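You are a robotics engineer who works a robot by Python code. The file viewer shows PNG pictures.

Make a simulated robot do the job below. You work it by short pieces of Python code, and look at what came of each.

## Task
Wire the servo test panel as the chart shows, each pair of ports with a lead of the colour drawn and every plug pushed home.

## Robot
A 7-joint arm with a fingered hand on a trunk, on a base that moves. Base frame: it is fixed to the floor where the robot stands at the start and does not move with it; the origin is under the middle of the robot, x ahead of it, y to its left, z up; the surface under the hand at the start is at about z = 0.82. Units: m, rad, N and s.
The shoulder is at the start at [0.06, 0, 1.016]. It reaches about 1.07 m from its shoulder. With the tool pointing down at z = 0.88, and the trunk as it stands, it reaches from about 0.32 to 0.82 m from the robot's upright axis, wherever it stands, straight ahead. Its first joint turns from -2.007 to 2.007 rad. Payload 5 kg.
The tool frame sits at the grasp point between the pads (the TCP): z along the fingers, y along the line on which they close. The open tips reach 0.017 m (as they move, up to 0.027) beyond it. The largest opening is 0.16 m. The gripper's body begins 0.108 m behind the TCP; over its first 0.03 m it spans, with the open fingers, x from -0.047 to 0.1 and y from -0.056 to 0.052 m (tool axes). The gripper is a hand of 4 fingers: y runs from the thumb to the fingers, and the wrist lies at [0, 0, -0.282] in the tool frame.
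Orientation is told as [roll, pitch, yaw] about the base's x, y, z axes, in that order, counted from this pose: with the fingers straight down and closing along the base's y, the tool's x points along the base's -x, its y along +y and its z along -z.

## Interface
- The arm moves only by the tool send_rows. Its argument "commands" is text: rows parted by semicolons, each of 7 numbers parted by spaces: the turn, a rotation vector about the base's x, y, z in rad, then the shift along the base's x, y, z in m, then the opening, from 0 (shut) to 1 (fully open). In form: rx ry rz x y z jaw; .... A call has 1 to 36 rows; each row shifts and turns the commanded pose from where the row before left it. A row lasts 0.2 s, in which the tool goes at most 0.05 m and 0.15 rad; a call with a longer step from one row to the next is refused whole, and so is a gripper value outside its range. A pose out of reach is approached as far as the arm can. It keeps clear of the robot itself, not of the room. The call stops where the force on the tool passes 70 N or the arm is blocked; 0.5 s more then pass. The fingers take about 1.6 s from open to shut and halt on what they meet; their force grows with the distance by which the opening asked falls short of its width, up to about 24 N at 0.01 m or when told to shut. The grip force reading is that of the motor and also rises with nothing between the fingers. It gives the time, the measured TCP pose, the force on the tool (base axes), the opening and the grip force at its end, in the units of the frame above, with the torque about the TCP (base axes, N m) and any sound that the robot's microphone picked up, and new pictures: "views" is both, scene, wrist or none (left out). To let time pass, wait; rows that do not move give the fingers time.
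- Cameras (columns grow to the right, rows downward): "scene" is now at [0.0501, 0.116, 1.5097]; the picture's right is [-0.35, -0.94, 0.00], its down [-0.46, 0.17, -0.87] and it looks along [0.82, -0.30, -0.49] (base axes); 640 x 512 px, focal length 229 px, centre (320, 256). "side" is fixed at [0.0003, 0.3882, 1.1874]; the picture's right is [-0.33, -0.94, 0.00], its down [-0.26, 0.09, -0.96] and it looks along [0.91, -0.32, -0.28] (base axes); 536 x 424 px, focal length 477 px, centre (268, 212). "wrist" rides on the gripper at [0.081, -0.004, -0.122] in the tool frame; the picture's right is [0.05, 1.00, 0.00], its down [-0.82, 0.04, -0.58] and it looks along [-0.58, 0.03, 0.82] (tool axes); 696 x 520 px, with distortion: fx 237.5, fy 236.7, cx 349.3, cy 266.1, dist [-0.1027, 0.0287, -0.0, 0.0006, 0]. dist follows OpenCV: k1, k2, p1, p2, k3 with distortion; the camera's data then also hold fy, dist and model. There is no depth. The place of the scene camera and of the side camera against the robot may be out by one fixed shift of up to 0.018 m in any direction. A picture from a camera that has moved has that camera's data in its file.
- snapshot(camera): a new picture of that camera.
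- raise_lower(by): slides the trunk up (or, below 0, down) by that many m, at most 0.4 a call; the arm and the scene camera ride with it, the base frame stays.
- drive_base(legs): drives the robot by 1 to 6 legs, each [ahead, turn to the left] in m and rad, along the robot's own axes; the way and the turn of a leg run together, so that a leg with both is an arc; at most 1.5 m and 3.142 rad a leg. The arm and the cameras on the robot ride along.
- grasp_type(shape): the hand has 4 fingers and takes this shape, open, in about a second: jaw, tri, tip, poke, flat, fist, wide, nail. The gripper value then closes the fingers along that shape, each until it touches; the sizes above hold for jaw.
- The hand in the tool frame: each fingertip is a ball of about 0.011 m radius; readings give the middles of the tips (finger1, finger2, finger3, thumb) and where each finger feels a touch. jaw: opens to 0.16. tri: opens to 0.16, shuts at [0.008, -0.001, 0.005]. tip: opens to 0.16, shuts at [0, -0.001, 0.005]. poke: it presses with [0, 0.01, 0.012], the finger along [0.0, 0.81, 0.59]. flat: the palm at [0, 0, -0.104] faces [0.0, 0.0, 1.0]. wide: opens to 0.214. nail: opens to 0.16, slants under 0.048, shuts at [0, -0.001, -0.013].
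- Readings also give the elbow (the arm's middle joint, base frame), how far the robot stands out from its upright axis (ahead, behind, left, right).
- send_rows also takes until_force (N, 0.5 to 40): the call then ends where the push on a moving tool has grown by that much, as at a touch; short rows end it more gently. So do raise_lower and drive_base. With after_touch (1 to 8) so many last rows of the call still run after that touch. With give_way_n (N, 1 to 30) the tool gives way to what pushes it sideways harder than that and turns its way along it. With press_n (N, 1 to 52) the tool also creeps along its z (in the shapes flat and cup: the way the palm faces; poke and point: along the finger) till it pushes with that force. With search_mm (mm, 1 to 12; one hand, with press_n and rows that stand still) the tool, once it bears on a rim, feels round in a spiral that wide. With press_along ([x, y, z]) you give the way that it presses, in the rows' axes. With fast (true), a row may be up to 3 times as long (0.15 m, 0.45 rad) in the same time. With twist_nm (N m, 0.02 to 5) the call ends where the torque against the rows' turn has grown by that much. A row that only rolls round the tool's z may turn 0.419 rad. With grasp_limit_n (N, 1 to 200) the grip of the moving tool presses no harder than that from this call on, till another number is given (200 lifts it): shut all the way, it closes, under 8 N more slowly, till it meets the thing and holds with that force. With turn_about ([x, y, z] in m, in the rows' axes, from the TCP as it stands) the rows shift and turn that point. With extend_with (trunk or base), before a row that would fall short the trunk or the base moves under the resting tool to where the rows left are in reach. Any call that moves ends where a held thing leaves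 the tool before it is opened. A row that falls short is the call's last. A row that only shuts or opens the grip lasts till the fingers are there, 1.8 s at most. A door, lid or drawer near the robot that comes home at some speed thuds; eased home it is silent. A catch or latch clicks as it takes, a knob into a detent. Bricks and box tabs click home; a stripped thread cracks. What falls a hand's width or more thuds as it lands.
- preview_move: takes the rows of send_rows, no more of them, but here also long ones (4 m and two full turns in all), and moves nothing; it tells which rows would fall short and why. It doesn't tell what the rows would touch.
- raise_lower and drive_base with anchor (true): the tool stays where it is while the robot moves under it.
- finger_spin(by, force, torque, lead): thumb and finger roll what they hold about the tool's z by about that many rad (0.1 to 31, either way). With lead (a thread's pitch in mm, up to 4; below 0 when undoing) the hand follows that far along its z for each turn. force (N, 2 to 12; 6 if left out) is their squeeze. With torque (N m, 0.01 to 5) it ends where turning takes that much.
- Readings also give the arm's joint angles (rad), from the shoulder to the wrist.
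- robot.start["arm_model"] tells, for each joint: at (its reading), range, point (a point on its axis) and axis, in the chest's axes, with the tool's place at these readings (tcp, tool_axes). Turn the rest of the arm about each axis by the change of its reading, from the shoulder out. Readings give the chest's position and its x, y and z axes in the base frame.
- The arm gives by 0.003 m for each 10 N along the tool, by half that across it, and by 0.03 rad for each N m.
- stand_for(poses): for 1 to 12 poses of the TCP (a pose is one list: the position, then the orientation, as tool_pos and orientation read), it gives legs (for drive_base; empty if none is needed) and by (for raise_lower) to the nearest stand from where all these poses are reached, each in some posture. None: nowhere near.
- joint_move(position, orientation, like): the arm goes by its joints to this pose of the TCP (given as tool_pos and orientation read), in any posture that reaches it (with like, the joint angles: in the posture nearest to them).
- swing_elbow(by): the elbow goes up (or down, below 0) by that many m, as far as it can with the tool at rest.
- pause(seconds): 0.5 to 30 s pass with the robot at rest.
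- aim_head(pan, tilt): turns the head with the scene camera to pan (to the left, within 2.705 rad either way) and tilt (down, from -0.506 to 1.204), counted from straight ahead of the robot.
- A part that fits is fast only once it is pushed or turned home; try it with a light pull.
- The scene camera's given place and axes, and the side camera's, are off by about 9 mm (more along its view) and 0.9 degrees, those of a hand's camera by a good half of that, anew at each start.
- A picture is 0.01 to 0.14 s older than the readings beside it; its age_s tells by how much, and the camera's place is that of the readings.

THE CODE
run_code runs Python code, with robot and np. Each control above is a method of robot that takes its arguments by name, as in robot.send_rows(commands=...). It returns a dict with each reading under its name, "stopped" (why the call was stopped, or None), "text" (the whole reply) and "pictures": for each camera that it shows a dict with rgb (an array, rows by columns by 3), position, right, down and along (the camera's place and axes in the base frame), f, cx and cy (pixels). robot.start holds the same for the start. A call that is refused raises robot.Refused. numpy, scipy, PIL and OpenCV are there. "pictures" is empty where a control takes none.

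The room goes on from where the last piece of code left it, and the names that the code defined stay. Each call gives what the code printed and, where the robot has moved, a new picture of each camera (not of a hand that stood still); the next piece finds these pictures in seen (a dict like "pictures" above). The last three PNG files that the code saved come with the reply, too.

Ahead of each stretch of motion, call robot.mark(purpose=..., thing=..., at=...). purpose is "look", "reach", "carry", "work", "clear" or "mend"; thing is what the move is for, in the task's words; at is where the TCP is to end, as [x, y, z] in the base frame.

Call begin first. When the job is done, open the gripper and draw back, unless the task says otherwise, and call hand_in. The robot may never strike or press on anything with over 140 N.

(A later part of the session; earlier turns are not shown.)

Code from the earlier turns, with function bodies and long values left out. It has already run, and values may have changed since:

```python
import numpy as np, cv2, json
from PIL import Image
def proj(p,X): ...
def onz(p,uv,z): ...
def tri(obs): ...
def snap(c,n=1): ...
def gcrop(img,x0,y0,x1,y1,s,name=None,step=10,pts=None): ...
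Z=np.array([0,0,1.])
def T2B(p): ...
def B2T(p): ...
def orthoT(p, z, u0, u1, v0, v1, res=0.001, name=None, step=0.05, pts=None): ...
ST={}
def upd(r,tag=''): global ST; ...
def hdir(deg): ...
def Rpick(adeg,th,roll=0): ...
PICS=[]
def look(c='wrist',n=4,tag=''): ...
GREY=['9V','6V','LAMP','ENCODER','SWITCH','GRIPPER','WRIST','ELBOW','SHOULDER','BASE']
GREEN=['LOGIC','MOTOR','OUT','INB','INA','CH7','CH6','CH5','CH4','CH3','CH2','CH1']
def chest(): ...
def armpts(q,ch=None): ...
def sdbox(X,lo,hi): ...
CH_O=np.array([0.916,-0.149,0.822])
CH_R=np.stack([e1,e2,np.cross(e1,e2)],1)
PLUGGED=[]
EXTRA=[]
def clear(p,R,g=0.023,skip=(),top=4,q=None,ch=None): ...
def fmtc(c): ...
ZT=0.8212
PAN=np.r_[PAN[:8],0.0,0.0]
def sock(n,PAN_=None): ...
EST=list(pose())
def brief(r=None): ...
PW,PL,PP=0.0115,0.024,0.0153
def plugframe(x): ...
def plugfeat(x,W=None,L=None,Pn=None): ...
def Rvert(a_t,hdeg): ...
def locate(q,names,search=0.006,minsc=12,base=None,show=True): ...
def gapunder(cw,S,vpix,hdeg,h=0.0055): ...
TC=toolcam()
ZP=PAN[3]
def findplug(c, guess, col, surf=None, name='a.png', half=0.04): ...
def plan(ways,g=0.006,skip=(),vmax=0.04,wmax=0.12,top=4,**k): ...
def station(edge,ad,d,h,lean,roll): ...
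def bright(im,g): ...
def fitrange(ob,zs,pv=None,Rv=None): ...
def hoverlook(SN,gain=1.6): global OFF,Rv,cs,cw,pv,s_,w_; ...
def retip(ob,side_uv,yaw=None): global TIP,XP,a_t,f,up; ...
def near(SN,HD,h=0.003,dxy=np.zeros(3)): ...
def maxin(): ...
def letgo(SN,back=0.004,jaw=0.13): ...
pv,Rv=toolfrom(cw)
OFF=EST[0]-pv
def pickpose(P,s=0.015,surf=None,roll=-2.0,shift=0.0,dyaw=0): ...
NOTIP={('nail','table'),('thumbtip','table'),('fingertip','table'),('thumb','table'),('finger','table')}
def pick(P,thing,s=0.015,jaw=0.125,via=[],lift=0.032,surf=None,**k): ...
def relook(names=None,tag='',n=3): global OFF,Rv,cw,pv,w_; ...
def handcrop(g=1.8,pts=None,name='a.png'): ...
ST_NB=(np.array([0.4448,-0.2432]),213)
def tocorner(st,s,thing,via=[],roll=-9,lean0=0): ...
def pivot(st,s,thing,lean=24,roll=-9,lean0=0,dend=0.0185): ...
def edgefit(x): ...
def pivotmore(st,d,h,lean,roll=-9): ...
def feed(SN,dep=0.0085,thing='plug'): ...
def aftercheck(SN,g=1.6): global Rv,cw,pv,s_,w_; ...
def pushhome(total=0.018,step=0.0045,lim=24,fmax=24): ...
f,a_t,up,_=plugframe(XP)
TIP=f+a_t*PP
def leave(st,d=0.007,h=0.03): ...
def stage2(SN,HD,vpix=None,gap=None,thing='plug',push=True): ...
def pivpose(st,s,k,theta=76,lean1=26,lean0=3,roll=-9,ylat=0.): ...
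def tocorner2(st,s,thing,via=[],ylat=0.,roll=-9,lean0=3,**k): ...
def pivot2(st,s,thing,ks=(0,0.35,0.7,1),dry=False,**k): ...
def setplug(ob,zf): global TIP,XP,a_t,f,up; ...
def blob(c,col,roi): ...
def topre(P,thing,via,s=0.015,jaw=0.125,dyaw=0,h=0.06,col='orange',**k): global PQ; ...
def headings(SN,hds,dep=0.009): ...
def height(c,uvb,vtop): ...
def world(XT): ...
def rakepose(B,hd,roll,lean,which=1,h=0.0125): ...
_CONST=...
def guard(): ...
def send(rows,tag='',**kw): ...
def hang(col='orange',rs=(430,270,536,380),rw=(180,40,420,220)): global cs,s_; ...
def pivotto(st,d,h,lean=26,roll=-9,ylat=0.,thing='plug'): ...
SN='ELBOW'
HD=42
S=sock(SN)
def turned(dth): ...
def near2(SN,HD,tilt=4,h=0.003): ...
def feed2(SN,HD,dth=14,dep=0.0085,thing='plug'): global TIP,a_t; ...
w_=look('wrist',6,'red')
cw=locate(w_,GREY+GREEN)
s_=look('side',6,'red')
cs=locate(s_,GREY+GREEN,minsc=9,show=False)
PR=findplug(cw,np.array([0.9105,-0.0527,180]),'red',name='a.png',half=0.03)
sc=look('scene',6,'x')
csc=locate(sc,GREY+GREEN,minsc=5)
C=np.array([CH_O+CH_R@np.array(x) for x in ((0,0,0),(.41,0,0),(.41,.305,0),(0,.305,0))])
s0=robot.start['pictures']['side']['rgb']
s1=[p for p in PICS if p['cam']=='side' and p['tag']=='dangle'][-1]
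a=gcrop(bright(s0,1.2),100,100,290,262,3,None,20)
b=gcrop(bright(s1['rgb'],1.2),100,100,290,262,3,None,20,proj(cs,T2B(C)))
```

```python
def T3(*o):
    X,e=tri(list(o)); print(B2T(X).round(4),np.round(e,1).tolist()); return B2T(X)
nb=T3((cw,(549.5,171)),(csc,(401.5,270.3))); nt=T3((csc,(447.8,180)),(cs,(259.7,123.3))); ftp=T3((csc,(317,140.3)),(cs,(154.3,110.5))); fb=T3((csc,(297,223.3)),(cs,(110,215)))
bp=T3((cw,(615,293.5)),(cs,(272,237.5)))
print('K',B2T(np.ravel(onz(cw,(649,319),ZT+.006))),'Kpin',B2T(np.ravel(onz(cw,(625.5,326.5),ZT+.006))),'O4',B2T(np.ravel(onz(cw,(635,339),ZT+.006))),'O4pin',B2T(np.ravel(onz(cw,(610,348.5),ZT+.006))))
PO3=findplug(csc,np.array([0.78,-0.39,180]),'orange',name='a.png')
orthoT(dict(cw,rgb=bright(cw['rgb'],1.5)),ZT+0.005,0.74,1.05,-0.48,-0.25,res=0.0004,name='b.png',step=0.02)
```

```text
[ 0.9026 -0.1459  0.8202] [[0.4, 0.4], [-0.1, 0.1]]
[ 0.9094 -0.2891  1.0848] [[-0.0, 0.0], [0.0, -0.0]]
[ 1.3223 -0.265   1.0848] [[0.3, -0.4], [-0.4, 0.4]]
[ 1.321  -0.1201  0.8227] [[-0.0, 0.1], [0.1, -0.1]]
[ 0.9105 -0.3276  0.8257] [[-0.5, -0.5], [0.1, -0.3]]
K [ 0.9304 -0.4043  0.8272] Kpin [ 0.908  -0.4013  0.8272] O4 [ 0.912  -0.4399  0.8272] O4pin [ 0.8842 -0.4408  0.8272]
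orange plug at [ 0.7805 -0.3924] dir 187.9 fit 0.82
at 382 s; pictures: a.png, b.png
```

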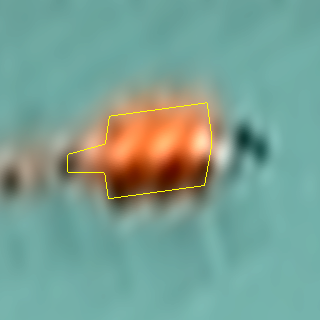

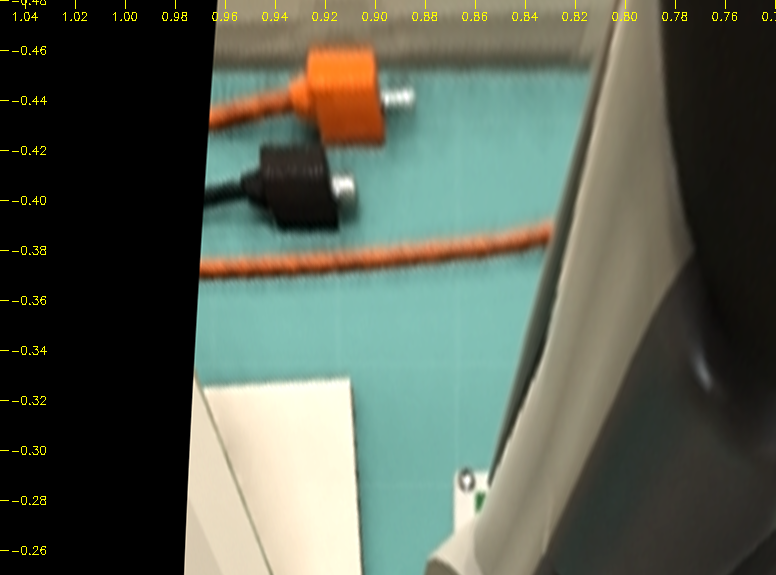

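```python
ex=(fb-nb)*[1,1,0]; ex/=np.linalg.norm(ex); CH_O=np.array([0.9026,-0.1435,0.822]); ey=nt-CH_O; ey-=ex*(ey@ex); ey/=np.linalg.norm(ey); CH_R=np.stack([ex,ey,np.cross(ex,ey)],1)
_CONST['CH_O']=CH_O.copy(); _CONST['CH_R']=CH_R.copy()
EXTRA[:]=[('chartfoot',(0.904,-0.329,0.8),(1.33,-0.14,ZT+0.004)),('tab',(0.859,-0.119,0.8),(0.879,-0.076,ZT+0.005))]
print(PAN)
pics=[p for p in PICS if p['cam']=='wrist' and p['tag'] in('hovELBOW','hovGRIPPER')]
c1_=locate(pics[0],GREY+GREEN,show=False); c2_=locate(pics[-2],GREY+GREEN,show=False)
A=[orthoT(dict(c_,rgb=bright(c_['rgb'],1.3)),ZP,0.80,0.88,-0.02,0.06,res=0.0002,step=0.01) for c_ in (cw,c2_)]
B=[orthoT(dict(c_,rgb=bright(c_['rgb'],1.3)),ZP,0.80,0.88,-0.27,-0.19,res=0.0002,step=0.01) for c_ in (cw,c1_)]
Image.fromarray(np.vstack([np.hstack([x[:400,:400] for x in A]),np.hstack([x[:400,:400] for x in B])])).save('a.png')
```

```text
[ 0.4665 -0.0585  0.0002  0.8567  0.0408  0.0041 -0.1134  0.0329 -0.0028 -0.0018]
at 382 s; pictures: a.png
```

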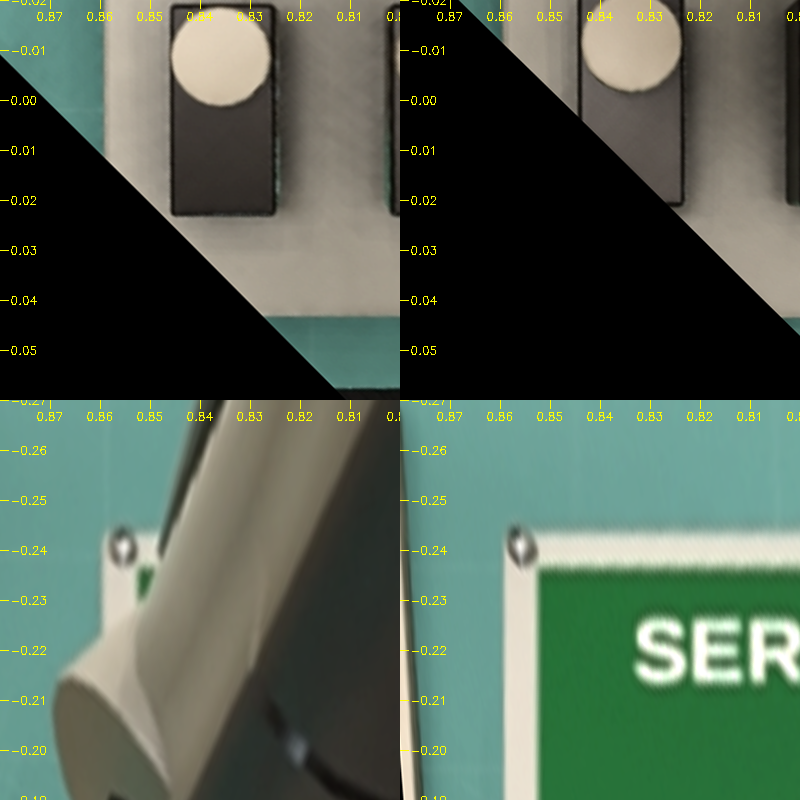

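```python
_w2=world
def world(XT):
    D=_w2(XT); D['panel']=sdbox(XT,(0.4445,-0.2443,0.8),(0.8597,0.0437,ZP))
    for nm,(u,v) in LOOSE.items(): D['loose '+nm]=np.minimum(sdbox(XT,(u-.012,v-.0058,0.8),(u+.012,v+.0058,ZT+.0115)),sdbox(XT,(u-.027,v-.002,0.8),(u+.023,v+.002,ZT+.0085)))
    return D
LOOSE={'O5':(0.917,-0.001),'Y':(0.9125,0.0428),'K':(0.9304,-0.4043),'O4':(0.912,-0.44)}
ST_FF=((0.8592,0.0432),33)
sh=armpts(ST['joint angles'])[1]
for st in (ST_NB,ST_FF,(ST_FF[0],28),((0.8592,-0.2438),303),((0.8592,-0.2438),297),((0.8592,-0.2438),291)):
    for k in (0,1):
        p,R=pivpose(st,0.015,k,theta=80); p=p-OFF*[1,1,0]; print(st[1],k,fmtc(clear(p,R,0.006,top=5)),'| wrist %.3f'%np.linalg.norm(p-R[:,2]*.282-sh))
for dy in (0,-20,-25,-28,-32):
    pg,R=pickpose(PR,0.0145,None,dyaw=dy); print(dy,fmtc(clear(pg,R,0.024,NOTIP,top=5)))
```

```text
213 0 nail/panel 9.4; thumbtip/panel 11.1; fingertip/panel 11.2; finger/panel 14.8; thumb/panel 15.4 | wrist 0.646
213 1 fingertip/panel 6.9; spare/table 6.9; thumbtip/panel 8.0; finger/panel 8.6; spare/panel 10.4 | wrist 0.556
33 0 nail/panel 9.9; fingertip/panel 11.0; thumbtip/panel 11.6; finger/panel 14.7; thumb/panel 16.0 | wrist 0.297
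33 1 fingertip/panel 6.7; spare/table 6.9; spare/parts 8.0; finger/panel 8.4; thumbtip/panel 8.6 | wrist 0.310
28 0 nail/panel 9.9; fingertip/panel 10.8; thumbtip/panel 11.6; finger/panel 14.1; thumb/panel 16.0 | wrist 0.297
28 1 spare/parts 4.7; spare/panel 5.3; fingertip/panel 6.3; spare/table 6.9; finger/panel 7.5 | wrist 0.301
303 0 palm/chart -27.8; thumb/chart -13.6; cuff/chart -13.4; nail/panel 9.9; wrist/chart 10.1 | wrist 0.583
303 1 thumb/chart -12.6; palm/chart -7.7; camera/chart -2.6; fingertip/panel 6.7; spare/table 6.9 | wrist 0.476
297 0 palm/chart -28.1; cuff/chart -14.9; thumb/chart -8.7; wrist/chart 6.7; nail/panel 9.9 | wrist 0.588
297 1 thumb/chart -13.7; palm/chart -12.9; camera/chart 1.6; spare/panel 4.3; fingertip/panel 6.3 | wrist 0.477
291 0 palm/chart -25.4; cuff/chart -15.9; thumb/chart -3.7; wrist/chart 3.3; nail/panel 9.9 | wrist 0.592
291 1 palm/chart -17.9; thumb/chart -13.8; spare/panel -1.4; camera/chart 5.7; fingertip/panel 5.7 | wrist 0.480
0 finger/loose O5 -1.5; spare/table 6.3; spare/panel 11.5; fingertip/loose O5 12.6; spare/loose Y 14.1
-20 finger/loose O5 -0.7; spare/table 6.3; thumb/tab 7.7; spare/loose Y 11.5; thumb/panel 13.6
-25 finger/loose O5 0.3; thumb/tab 4.8; spare/table 6.3; thumb/panel 8.1; spare/loose Y 12.5
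-28 finger/loose O5 1.5; thumb/tab 3.2; thumb/panel 5.1; spare/table 6.3; thumbtip/tab 12.9
-32 thumb/panel 1.5; thumb/tab 1.5; finger/loose O5 3.5; spare/table 6.3; thumbtip/tab 11.7
at 382 s; pictures: none, as the robot has not moved
```

```python
def pivpose(st,s,k,theta=76,lean1=26,lean0=3,roll=-9,ylat=0.,dn=0.0085):
    b0=0.0305-s; b1=max(0.0125,0.0275-s); ph_=np.radians((theta-lean1)*k); le=lean0+(lean1-lean0)*k; b=b0+(b1-b0)*k; dn=dn-0.0015*k
    d=b*np.cos(ph_)+dn*np.sin(ph_)+0.013*np.sin(np.radians(le)); h=-(b*np.sin(ph_)-dn*np.cos(ph_))-0.013*np.cos(np.radians(le))
    ro=roll*(0.4+0.6*k); p,R=station(st[0],st[1],d,h,le,ro); return p+hdir(st[1]-90)*(ylat-0.013*np.radians(roll-ro)),R
letgo(SN); p,R=EST; th='red lead, plug for MOTOR'
pg,Rg=pickpose(PR,0.0145,None,dyaw=-28)
ways=[(p+Z*0.075,R,0.15),(T2B([0.83,-0.035,ZP+0.12]),Rpick(90,0),0.15),(pg+Z*0.075+T2B([0,0.004,0])-T2B([0,0,0]),Rg,0.15),(pg+Z*0.05,Rg,0.15)]
rows=plan(ways,g=0.024,top=6)
```

```text
clearance: nail/plug ELBOW 8.3@0; thumbtip/plug ELBOW 9.1@0; fingertip/plug ELBOW 10.2@0; thumb/plug ELBOW 14.5@0; finger/plug ELBOW 15.9@0; thumb/parts 26.8@0 | rows 21 q [-0.19  0.21  0.42  2.12 -0.34  0.99 -2.32]
at 384 s; pictures: scene, wrist, side
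```

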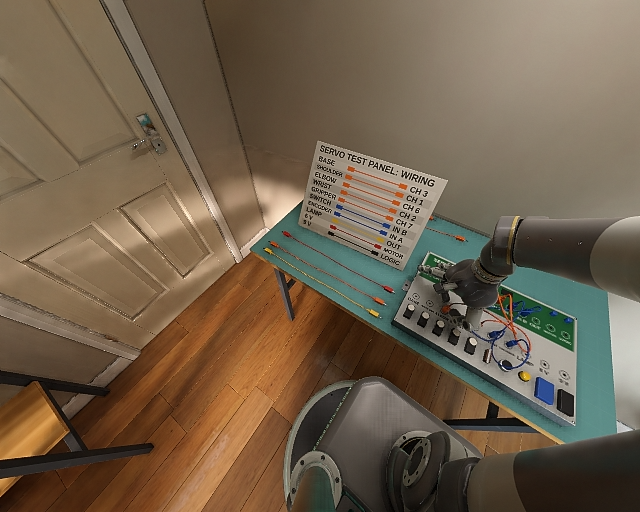

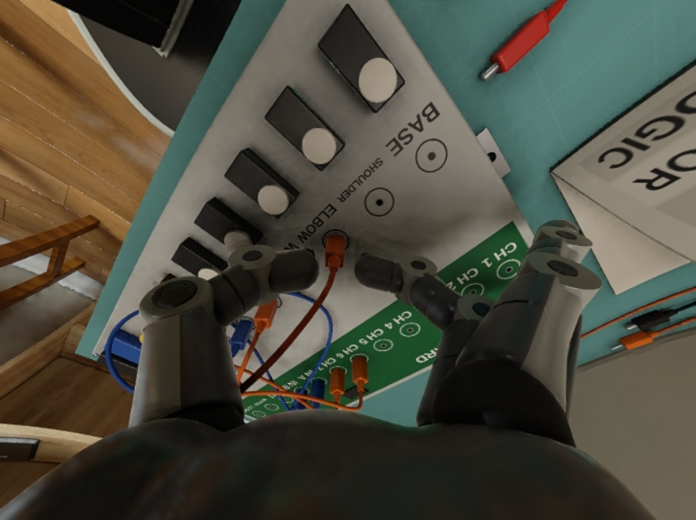

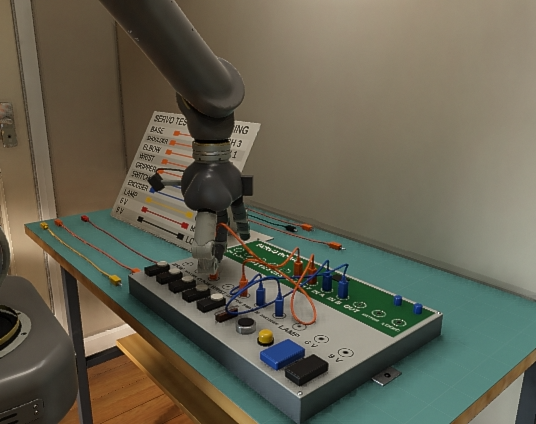

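```python
ways=[(p+Z*0.025+hdir(42)*0.004,R,0.15),(p+Z*0.07+hdir(42)*0.03,R,0.15),(T2B([0.84,-0.03,ZP+0.11]),Rpick(95,0),0.15),(pg+Z*0.075+T2B([0,0.004,0])-T2B([0,0,0]),Rg,0.15),(pg+Z*0.05,Rg,0.15)]
rows=plan(ways,g=0.024,top=3)
if rows is not None:
    robot.mark(purpose='reach',thing=th,at=list(pg)); send(rows); brief(); relook(tag='pre')
    PR=findplug(cw,PR,'red'); PO5=findplug(cw,np.array([0.917,-0.001,180]),'orange',name='b.png')
```

```text
clearance: nail/plug ELBOW 7.2@0; thumbtip/plug ELBOW 7.4@0; fingertip/plug ELBOW 8.7@0 | rows 21 q [-0.2   0.21  0.41  2.12 -0.33  0.99 -2.32]
t 389.0 T [ 0.9159 -0.0502  0.8698] F [0.9 0.7 0. ] M [-0.04, -0.02, -0.06] gap 0.0227 grip 0.1 | stop: 
OFF [ 2.4  0.1 -0.3]
red plug at [ 0.9115 -0.0529] dir 180.3 fit 0.96
orange plug at [0.9175 0.0004] dir 180.8 fit 0.99
at 389 s; pictures: scene, wrist, side, a.png, b.png
```

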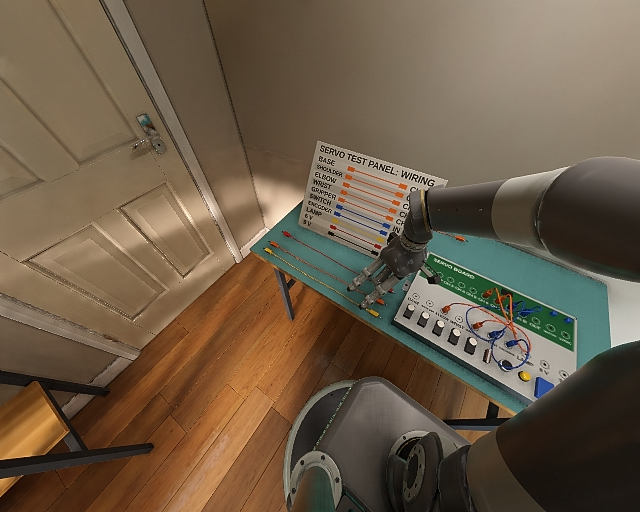

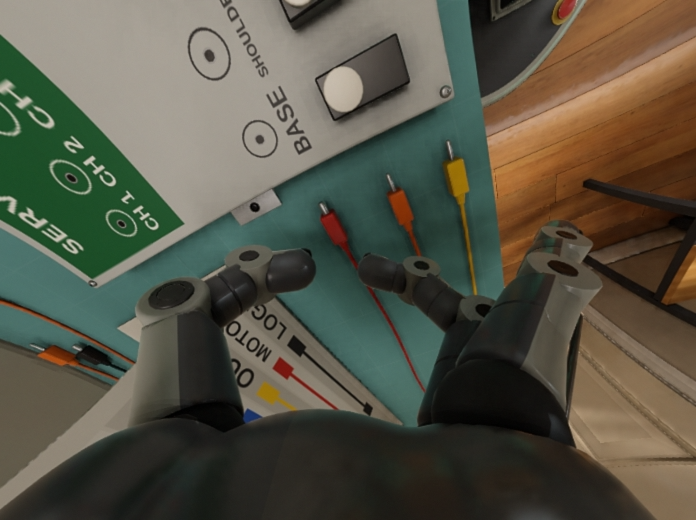

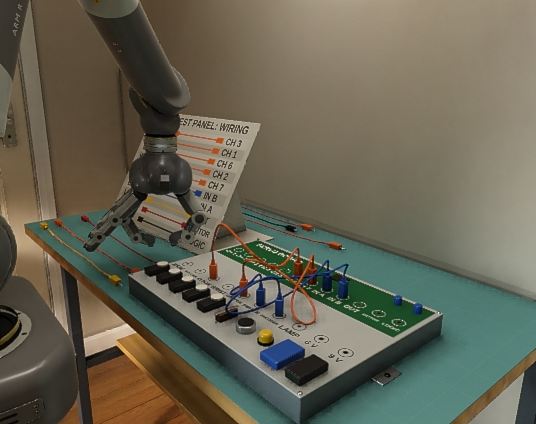

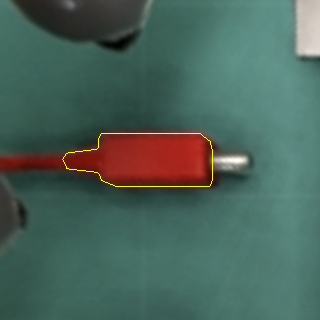

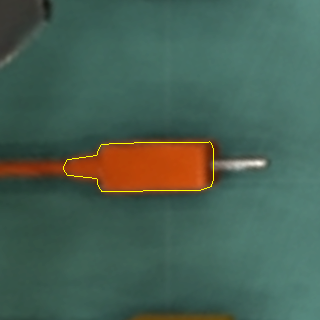

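```python
LOOSE['O5']=(0.9175,0.0004); PY=findplug(cw,np.array([0.9125,0.0428,180]),'yellow',name=None); LOOSE['Y']=tuple(PY[:2])
ok=pick(PR,th,s=0.0155,jaw=0.155,lift=0.05,dyaw=-27); print(ok)
w_=look('wrist',2,'pick'); handcrop(1.5)
```

```text
yellow plug at [0.9132 0.0452] dir 179.6 fit 0.99
at grip: finger/loose O5 1.8; thumb/tab 4.9; spare/table 6.3
clearance: finger/loose O5 7.5@1; thumb/tab 11.0@1; spare/table 12.3@1; thumb/panel 12.7@1 | rows 2 q [-0.19  0.3   0.44  2.15 -0.37  0.87 -2.24]
t 391.5 T [ 0.9171 -0.0513  0.8203] F [ 0.4 -0.4  0.1] M [-0.05, 0.02, -0.03] gap 0.0244 grip 0.0 | stop: stopped in row 6: the force on the tool changed by as much as was aske
over surface -0.9
t 394.9 T [ 0.9177 -0.0518  0.8708] F [ 0.3  0.6 -0.2] M [0.01, 0.03, -0.02] gap 0.0084 grip 5.4 | stop: 
   touch [None, [-0.0025, 0.0056, -0.012], None, [0.0025, -0.0088, -0.0128]]
True
at 395 s; pictures: scene, wrist, side, a.png
```

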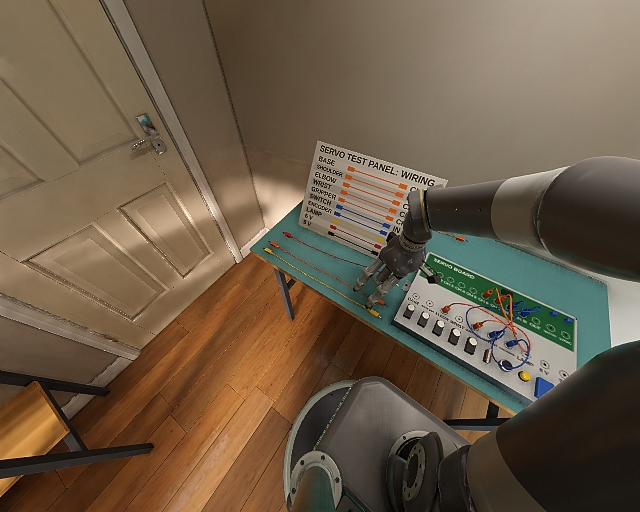

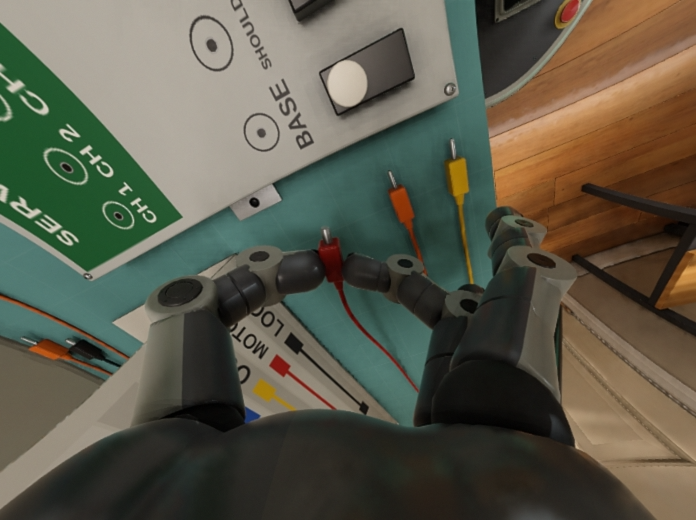

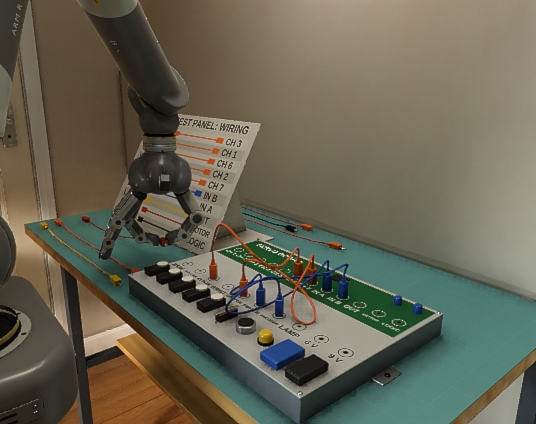

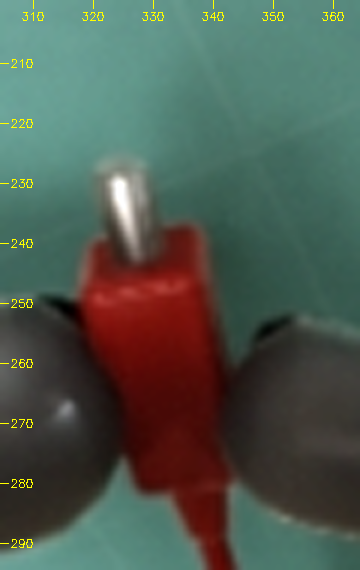

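```python
ST_R=((0.8592,0.0432),32)
ok=tocorner2(ST_R,0.0143,th,ylat=-0.002,via=[(T2B([0.905,0.0,0.90]),Rpick(95,0,-2),0.)]); print(ok,np.round(ST['joint angles'],2))
pivot2(ST_R,0.0143,th,ylat=-0.002,theta=80,dry=True)
gcrop(bright(w_['rgb'],1.5),290,210,390,330,7,'a.png',10,proj(cw,[T2B([0.8592,0.0432,ZP])]))
```

```text
clearance: nail/panel 13.8@23; thumbtip/panel 18.5@23; fingertip/panel 19.3@23; thumb/panel 22.1@23 | rows 24 q [-0.15 -0.1   0.45  2.48 -0.06  0.8  -0.34]
t 400.2 T [0.8753 0.0519 0.8617] F [-0.4  0.4 -0.1] M [0.01, -0.03, -0.01] gap 0.0084 grip 5.6 | stop: 
   touch [None, [-0.0013, 0.0053, -0.0126], None, [0.0022, -0.0079, -0.0131]]
OFF [ 1.6  0.1 -0.1]
True [-0.16 -0.09  0.44  2.48 -0.08  0.81 -0.34]
clearance: spare/table 6.4@9; spare/parts 7.0@9; fingertip/panel 7.6@9 | rows 10 q [-0.04  0.05  0.2   2.54  0.52  0.85 -1.23]
at 400 s; pictures: scene, wrist, side, a.png
```

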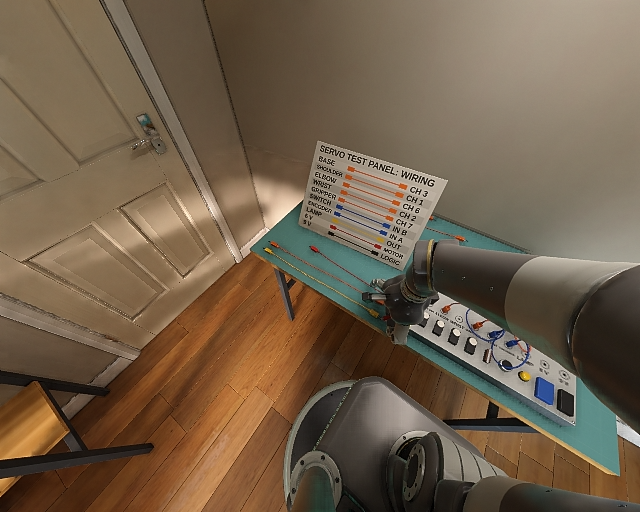

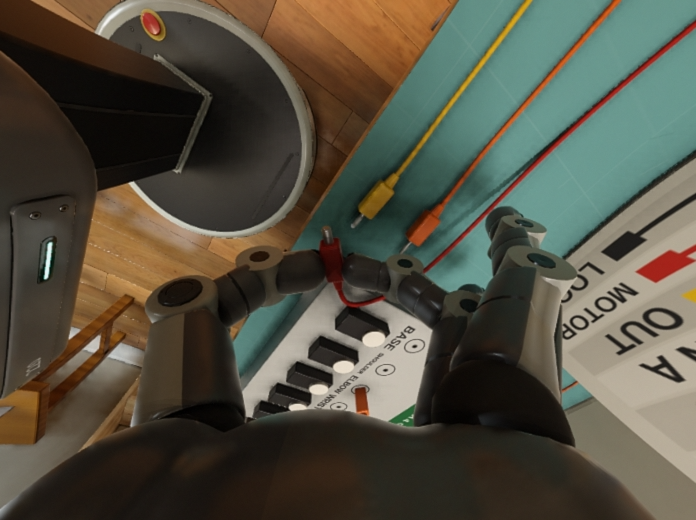

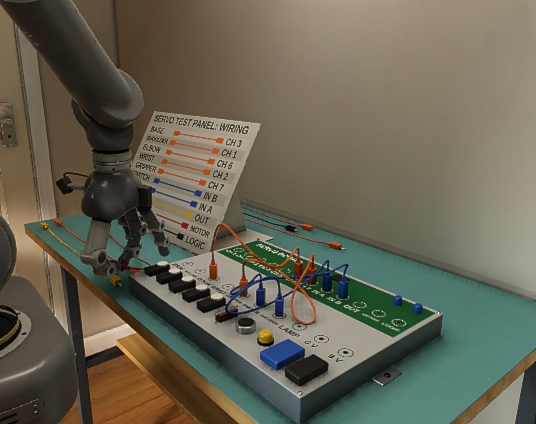

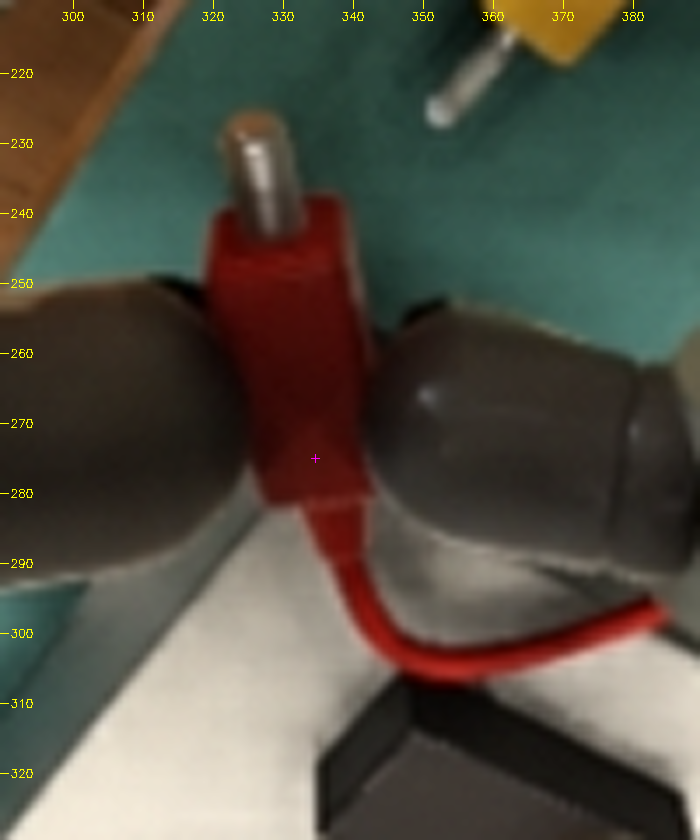

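```python
ok=pivot2(ST_R,0.0143,th,ylat=-0.0032,theta=82); print(ok,np.round(ST['joint angles'],2)); handcrop(1.8)
```

```text
clearance: spare/table 5.9@9; spare/parts 6.0@9; fingertip/panel 6.7@9 | rows 10 q [-0.04  0.05  0.2   2.54  0.52  0.85 -1.24]
t 402.7 T [0.8751 0.0526 0.8381] F [1.6 2.1 0.6] M [-0.03, 0.0, 0.02] gap 0.0046 grip 5.5 | stop: 
   touch [None, [-0.0008, 0.0041, -0.0079], None, [0.0013, -0.0077, -0.0084]]
no rings
OFF [-1.1 -0.2 -0.9]
visual - wanted [ 2.7 -0.1  1.1]
True [-0.04  0.04  0.2   2.54  0.52  0.86 -1.24]
at 403 s; pictures: scene, wrist, side, a.png
```

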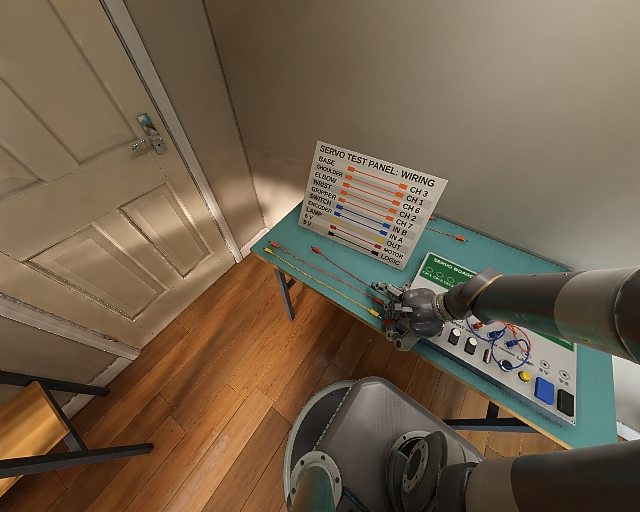

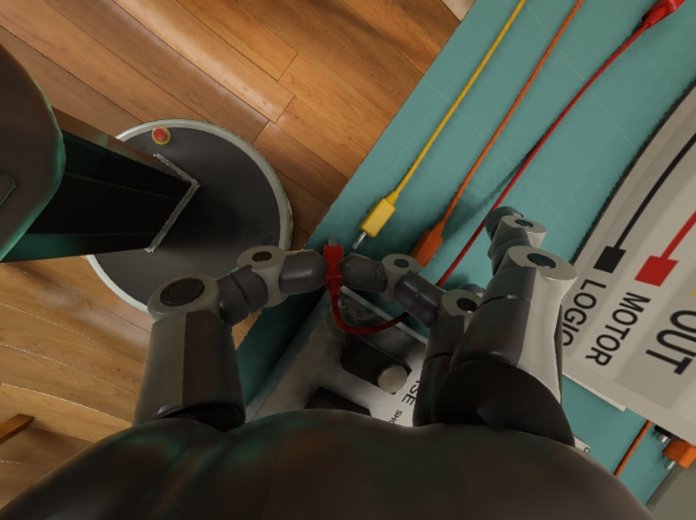

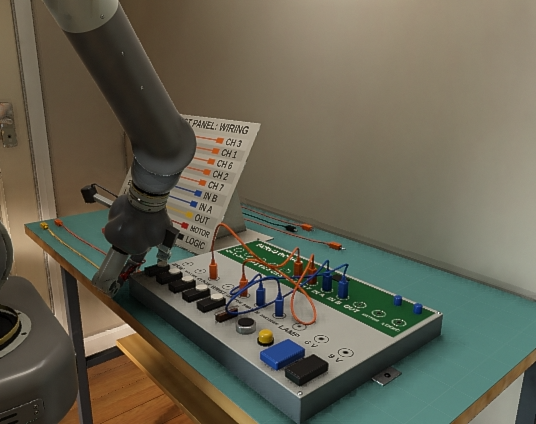

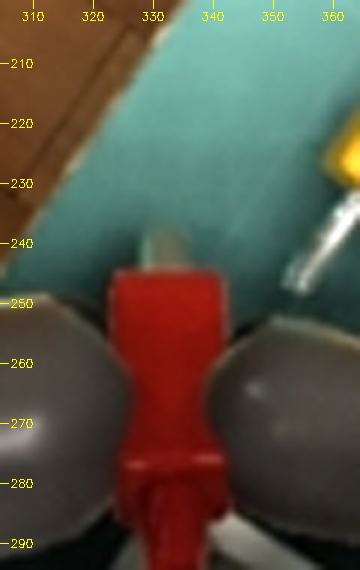

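```python
PP_J=_CONST['PP']; KIND='jack'; _pf0=plugfeat
def setkind(k):
    global KIND,PP
    KIND=k; PP=PP_J if k=='jack' else 0.0110; _CONST['PP']=PP
def plugfeat(x,W=None,L=None,Pn=None):
    F=_pf0(x,W,L,Pn)
    if KIND=='barrel':
        f_,a,up_,_=plugframe(x); c_=f_+a*(PP-0.0012)+up_*0.0013; d=c_-TC['position']; d/=np.linalg.norm(d); n=a-d*(a@d); n/=np.linalg.norm(n); F['tip']=c_+n*0.0012
    return F
setkind('barrel')
ob={'tip':(332.0,237.8),'ft':(332.3,244.5),'rt':(333.2,276.3)}
fitrange(ob,[0.002,0.004,0.006],pv,Rv); setplug(ob,0.004)
SN='MOTOR'; HD=0; S=sock(SN); Ri=Rvert(a_t,HD); print(fmtc(clear(S-Z*PP-Ri@TIP,Ri,0.006,top=5)))
Rh=Rpick(0,-12,-16)
ways=leave(ST_R)+[(T2B([0.93,0.03,1.05]),Rpick(25,5,-2),0.),(T2B([0.92,0.02,1.22]),Rpick(15,0,-5),0.),(T2B([0.82,0.02,1.29]),Rpick(10,0,-8),0.),(T2B([0.55,0.0,1.29]),Rpick(0,-8,-12),0.),(T2B([0.41,-0.15,1.25]),Rh,0.),(T2B([0.39,-0.352,1.178]),Rh,0.)]
rows=plan(ways,vmax=0.035,wmax=0.12,top=4)
```

```text
zf 2 theta 74.5 yaw -4.6 s 15.4 up 0.6 res 0.56 tip over table 9.2
zf 4 theta 73.6 yaw -4.6 s 17.0 up 2.5 res 0.62 tip over table 7.0
zf 6 theta 72.7 yaw -4.6 s 18.6 up 4.4 res 0.67 tip over table 4.9
TIP [ 5.5 -4.1 14.5] axis [ 0.28 -0.08  0.96]
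nail/panel 2.5; finger/caps 3.9; thumbtip/panel 5.0; thumb/panel 5.4; fingertip/panel 7.2
clearance: spare/wall 8.7@37; fingertip/panel 13.1@0; spare/table 15.1@0; finger/panel 15.2@0 | rows 38 q [ 0.21  0.7  -0.39  0.6  -0.39  1.85 -1.05]
at 403 s; pictures: scene, wrist, side
```

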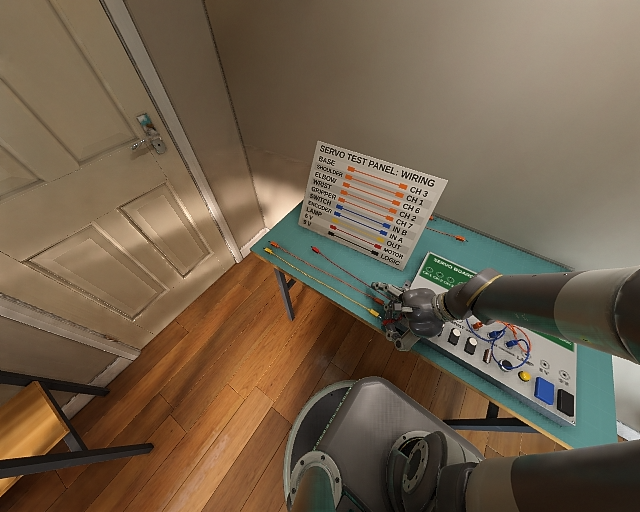

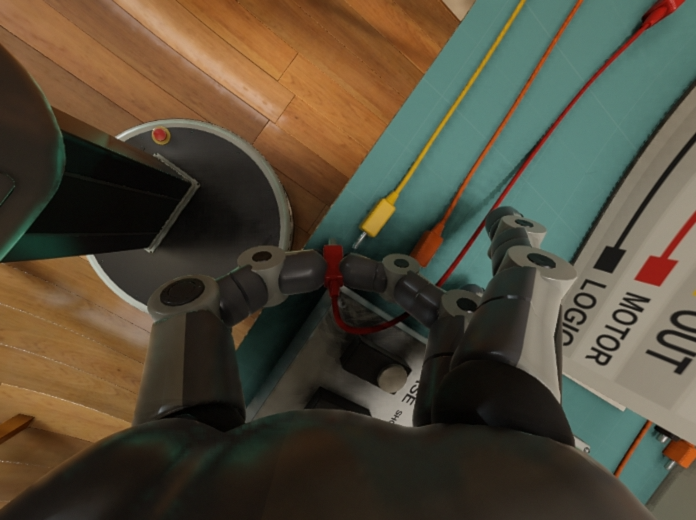

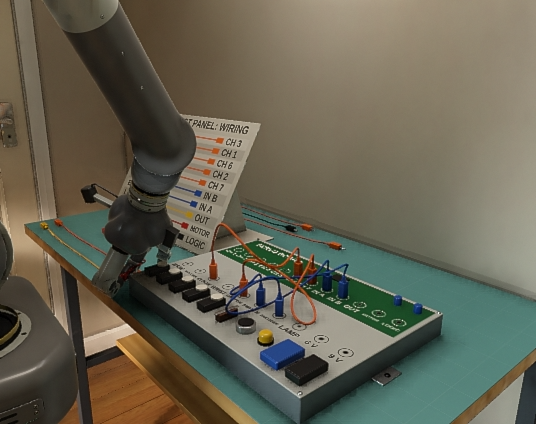

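```python
ways=leave(ST_R)+[(T2B([0.935,0.02,1.05]),Rpick(25,5,-2),0.),(T2B([0.935,0.0,1.20]),Rpick(15,0,-5),0.),(T2B([0.90,0.01,1.295]),Rpick(10,0,-8),0.)]
rows=plan(ways,vmax=0.03,wmax=0.12,top=3)
if rows is not None:
    robot.mark(purpose='carry',thing='red lead',at=list(ways[-1][0])); send(rows); brief()
```

```text
clearance: fingertip/panel 12.9@0; spare/table 14.0@0; finger/panel 14.8@0 | rows 19 q [-0.08 -0.2   0.47  1.4  -0.75  2.24 -0.47]
t 406.9 T [0.8993 0.0113 1.2945] F [-1.   0.6 -0.3] M [0.04, -0.02, 0.0] gap 0.0036 grip 5.2 | stop: 
   touch [None, [-0.0003, 0.0031, -0.0074], None, [0.0019, -0.0075, -0.0065]]
at 407 s; pictures: scene, wrist, side
```

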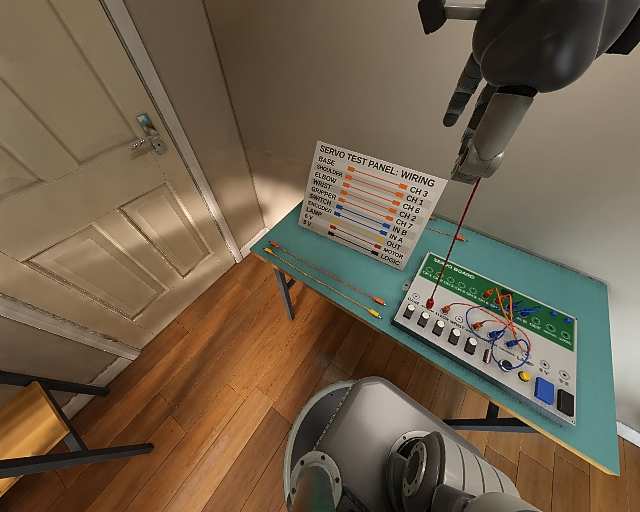

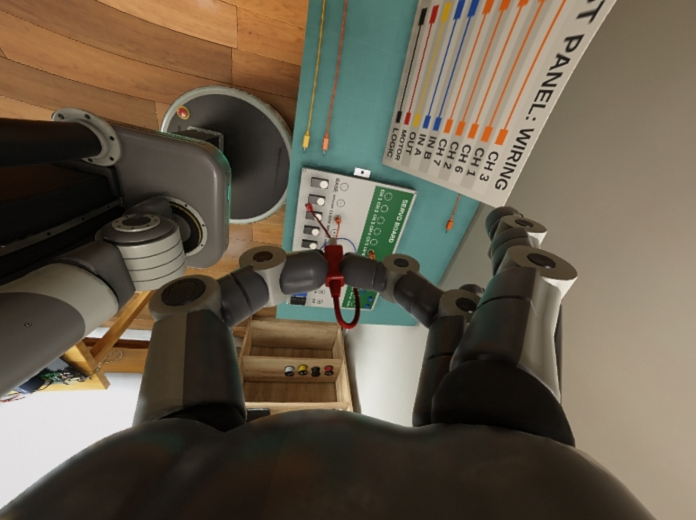

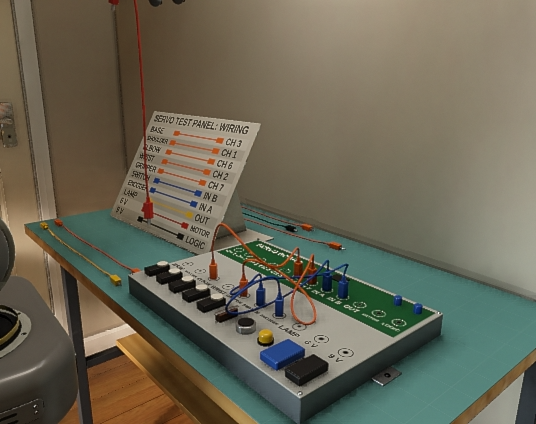

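```python
ways=[(T2B([0.72,0.025,1.298]),Rpick(5,-4,-10),0.),(T2B([0.53,0.0,1.29]),Rpick(0,-8,-12),0.),(T2B([0.41,-0.15,1.25]),Rh,0.),(T2B([0.395,-0.335,1.195]),Rpick(0,-12,-20),0.)]
rows=plan(ways,vmax=0.03,wmax=0.12,top=3)
if rows is not None:
    robot.mark(purpose='carry',thing='red lead',at=list(ways[-1][0])); send(rows); brief(); print(B2T(ST['elbow']))
```

```text
clearance: spare/wall 27.2@27; finger/wall 82.1@27 | rows 28 q [ 0.29  0.53 -0.13  0.83 -0.47  1.66 -0.91]
REACH: would fall short: row 5, 6, 7, 8, 9, 10, 11, 12, 13 (row 5: joint 2 at its end (1 is at the shoulder); short by 0.024 m and 0.017 rad; another posture of the arm reaches the last pose; with extend_with the robot looks for a place from which the rows are in reach)
at 410 s; pictures: scene, wrist, side
```

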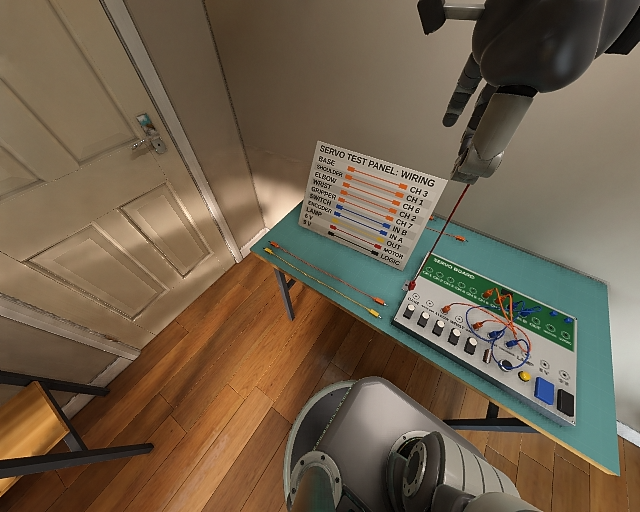

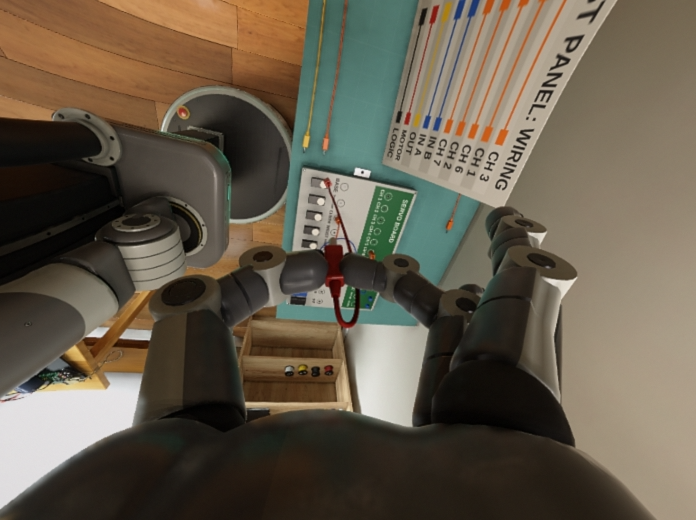

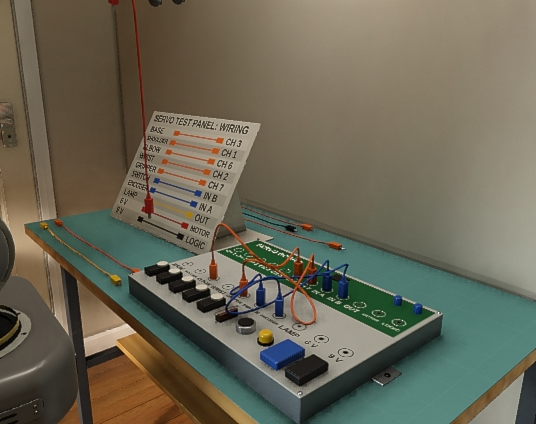

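```python
ways=[(T2B([0.78,0.005,1.292]),Rpick(5,-4,12),0.),(T2B([0.62,-0.005,1.288]),Rpick(0,0,14),0.),(T2B([0.49,-0.04,1.28]),Rpick(0,-4,4),0.),(T2B([0.405,-0.18,1.245]),Rpick(0,-12,-12),0.),(T2B([0.395,-0.335,1.195]),Rpick(0,-12,-20),0.)]
rows=plan(ways,vmax=0.03,wmax=0.12,top=3)
if rows is not None:
    robot.mark(purpose='carry',thing='red lead',at=list(ways[-1][0])); send(rows); brief(); print(B2T(ST['elbow']))
```

```text
clearance: spare/wall 27.2@26; finger/wall 82.1@26 | rows 27 q [ 0.73  0.62  0.8   0.82 -1.12  1.75 -0.71]
REACH: would fall short: row 5 (row 5: joint 6 at its end (1 is at the shoulder); short by 0.017 m and 0.052 rad; another posture of the arm reaches the last pose; with extend_with the robot looks for a place from which the rows are in reach)
at 412 s; pictures: scene, wrist, side
```

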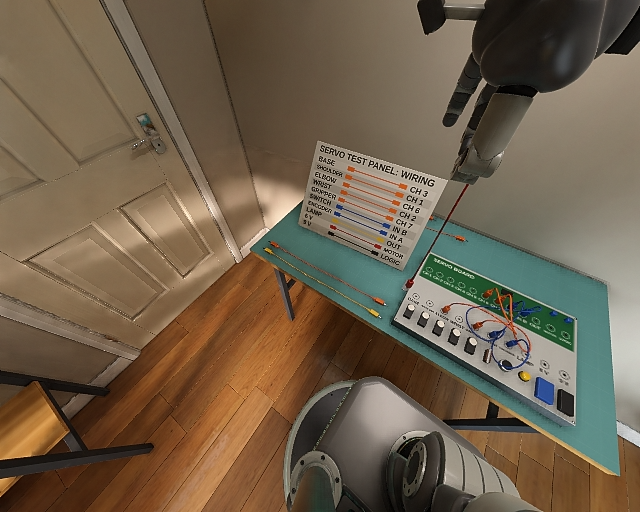

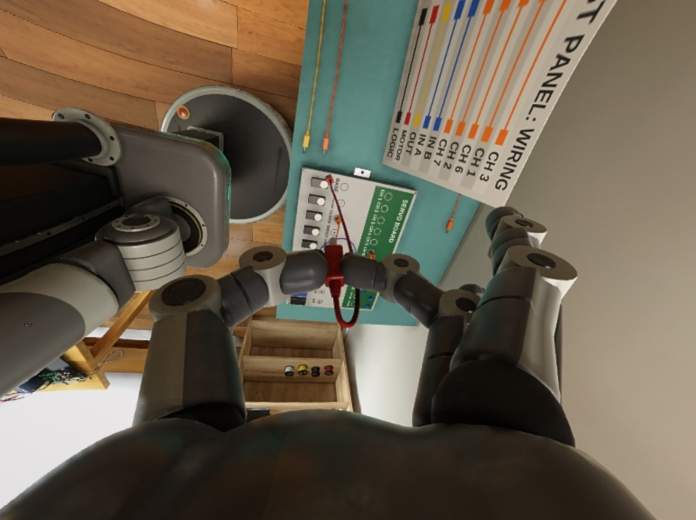

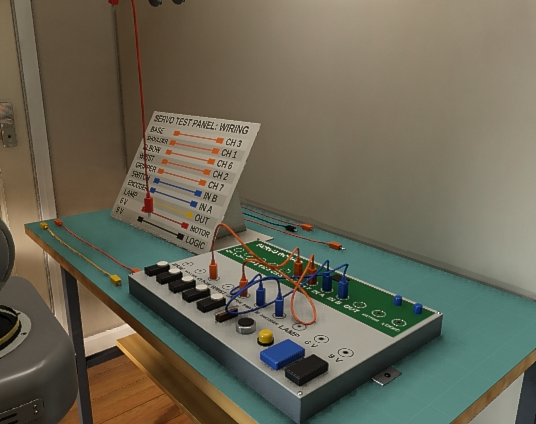

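```python
for vv,zz,ro in ((-0.10,1.325,-12),(-0.13,1.325,-16),(-0.10,1.32,-5),(-0.15,1.325,-22)):
    ways=[(T2B([0.76,vv,zz]),Rpick(5,-4,ro),0.),(T2B([0.58,vv-0.07,zz-0.005]),Rpick(0,-8,ro-6),0.),(T2B([0.44,-0.27,1.26]),Rpick(0,-14,-26),0.),(T2B([0.395,-0.335,1.195]),Rpick(0,-12,-22),0.)]
    rows=plan(ways,vmax=0.03,wmax=0.12,top=3)
    if rows is not None: break
if rows is not None:
    robot.mark(purpose='carry',thing='red lead',at=list(ways[-1][0])); send(rows); brief(); print(B2T(ST['elbow']))
```

```text
clearance: spare/wall 28.1@23; finger/wall 84.6@23 | rows 24 q [ 0.36  0.49 -0.    0.89 -0.51  1.58 -0.84]
t 417.0 T [ 0.3958 -0.3365  1.1929] F [ 0.  -0.5  0. ] M [0.01, 0.0, -0.02] gap 0.0037 grip 5.2 | stop: 
   touch [None, [-0.0008, 0.0038, -0.0076], None, [-0.0001, -0.0084, -0.0081]]
[0.6033 0.1158 1.3387]
at 417 s; pictures: scene, wrist, side
```

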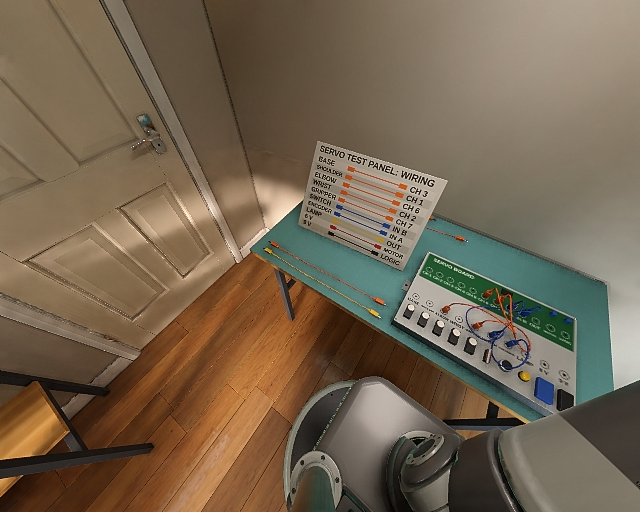

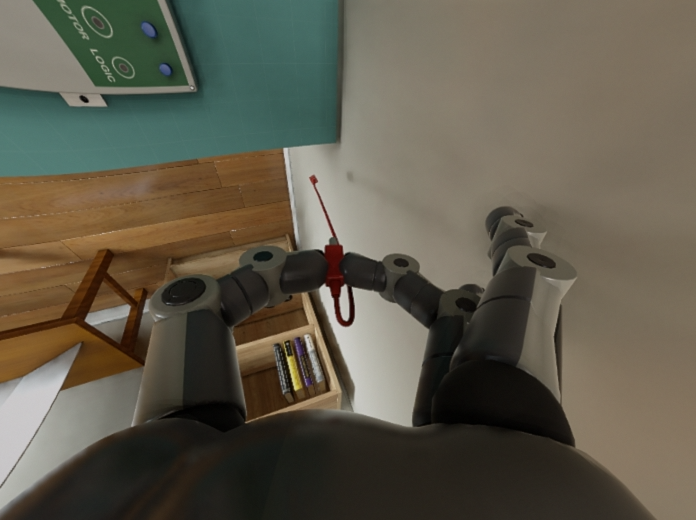

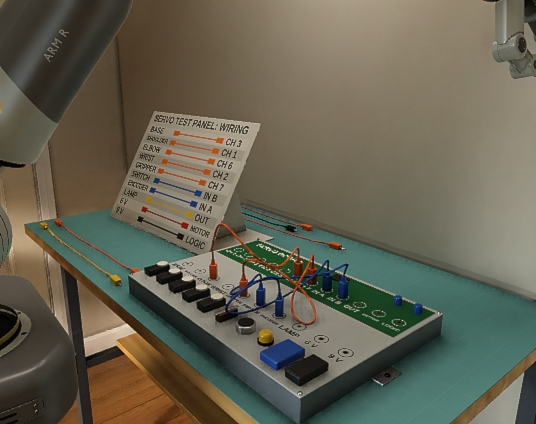

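```python
for i in range(6):
    upd(robot.pause(seconds=0.9)); w1=snap('wrist',1); print(ST['time_s'],ST.get('heard',''),blob(w1,'red',(180,40,420,225)))
Image.fromarray(w1['rgb']).save('a.png')
```

```text
421.4  [array([281. , 138.9])]
422.7  [array([279.6, 137. ])]
423.6  [array([279.6, 136.9])]
424.5  [array([279.6, 136.9])]
425.4  [array([279.6, 136.9])]
426.3  [array([279.6, 137. ])]
at 426 s; pictures: scene, wrist, side, a.png
```

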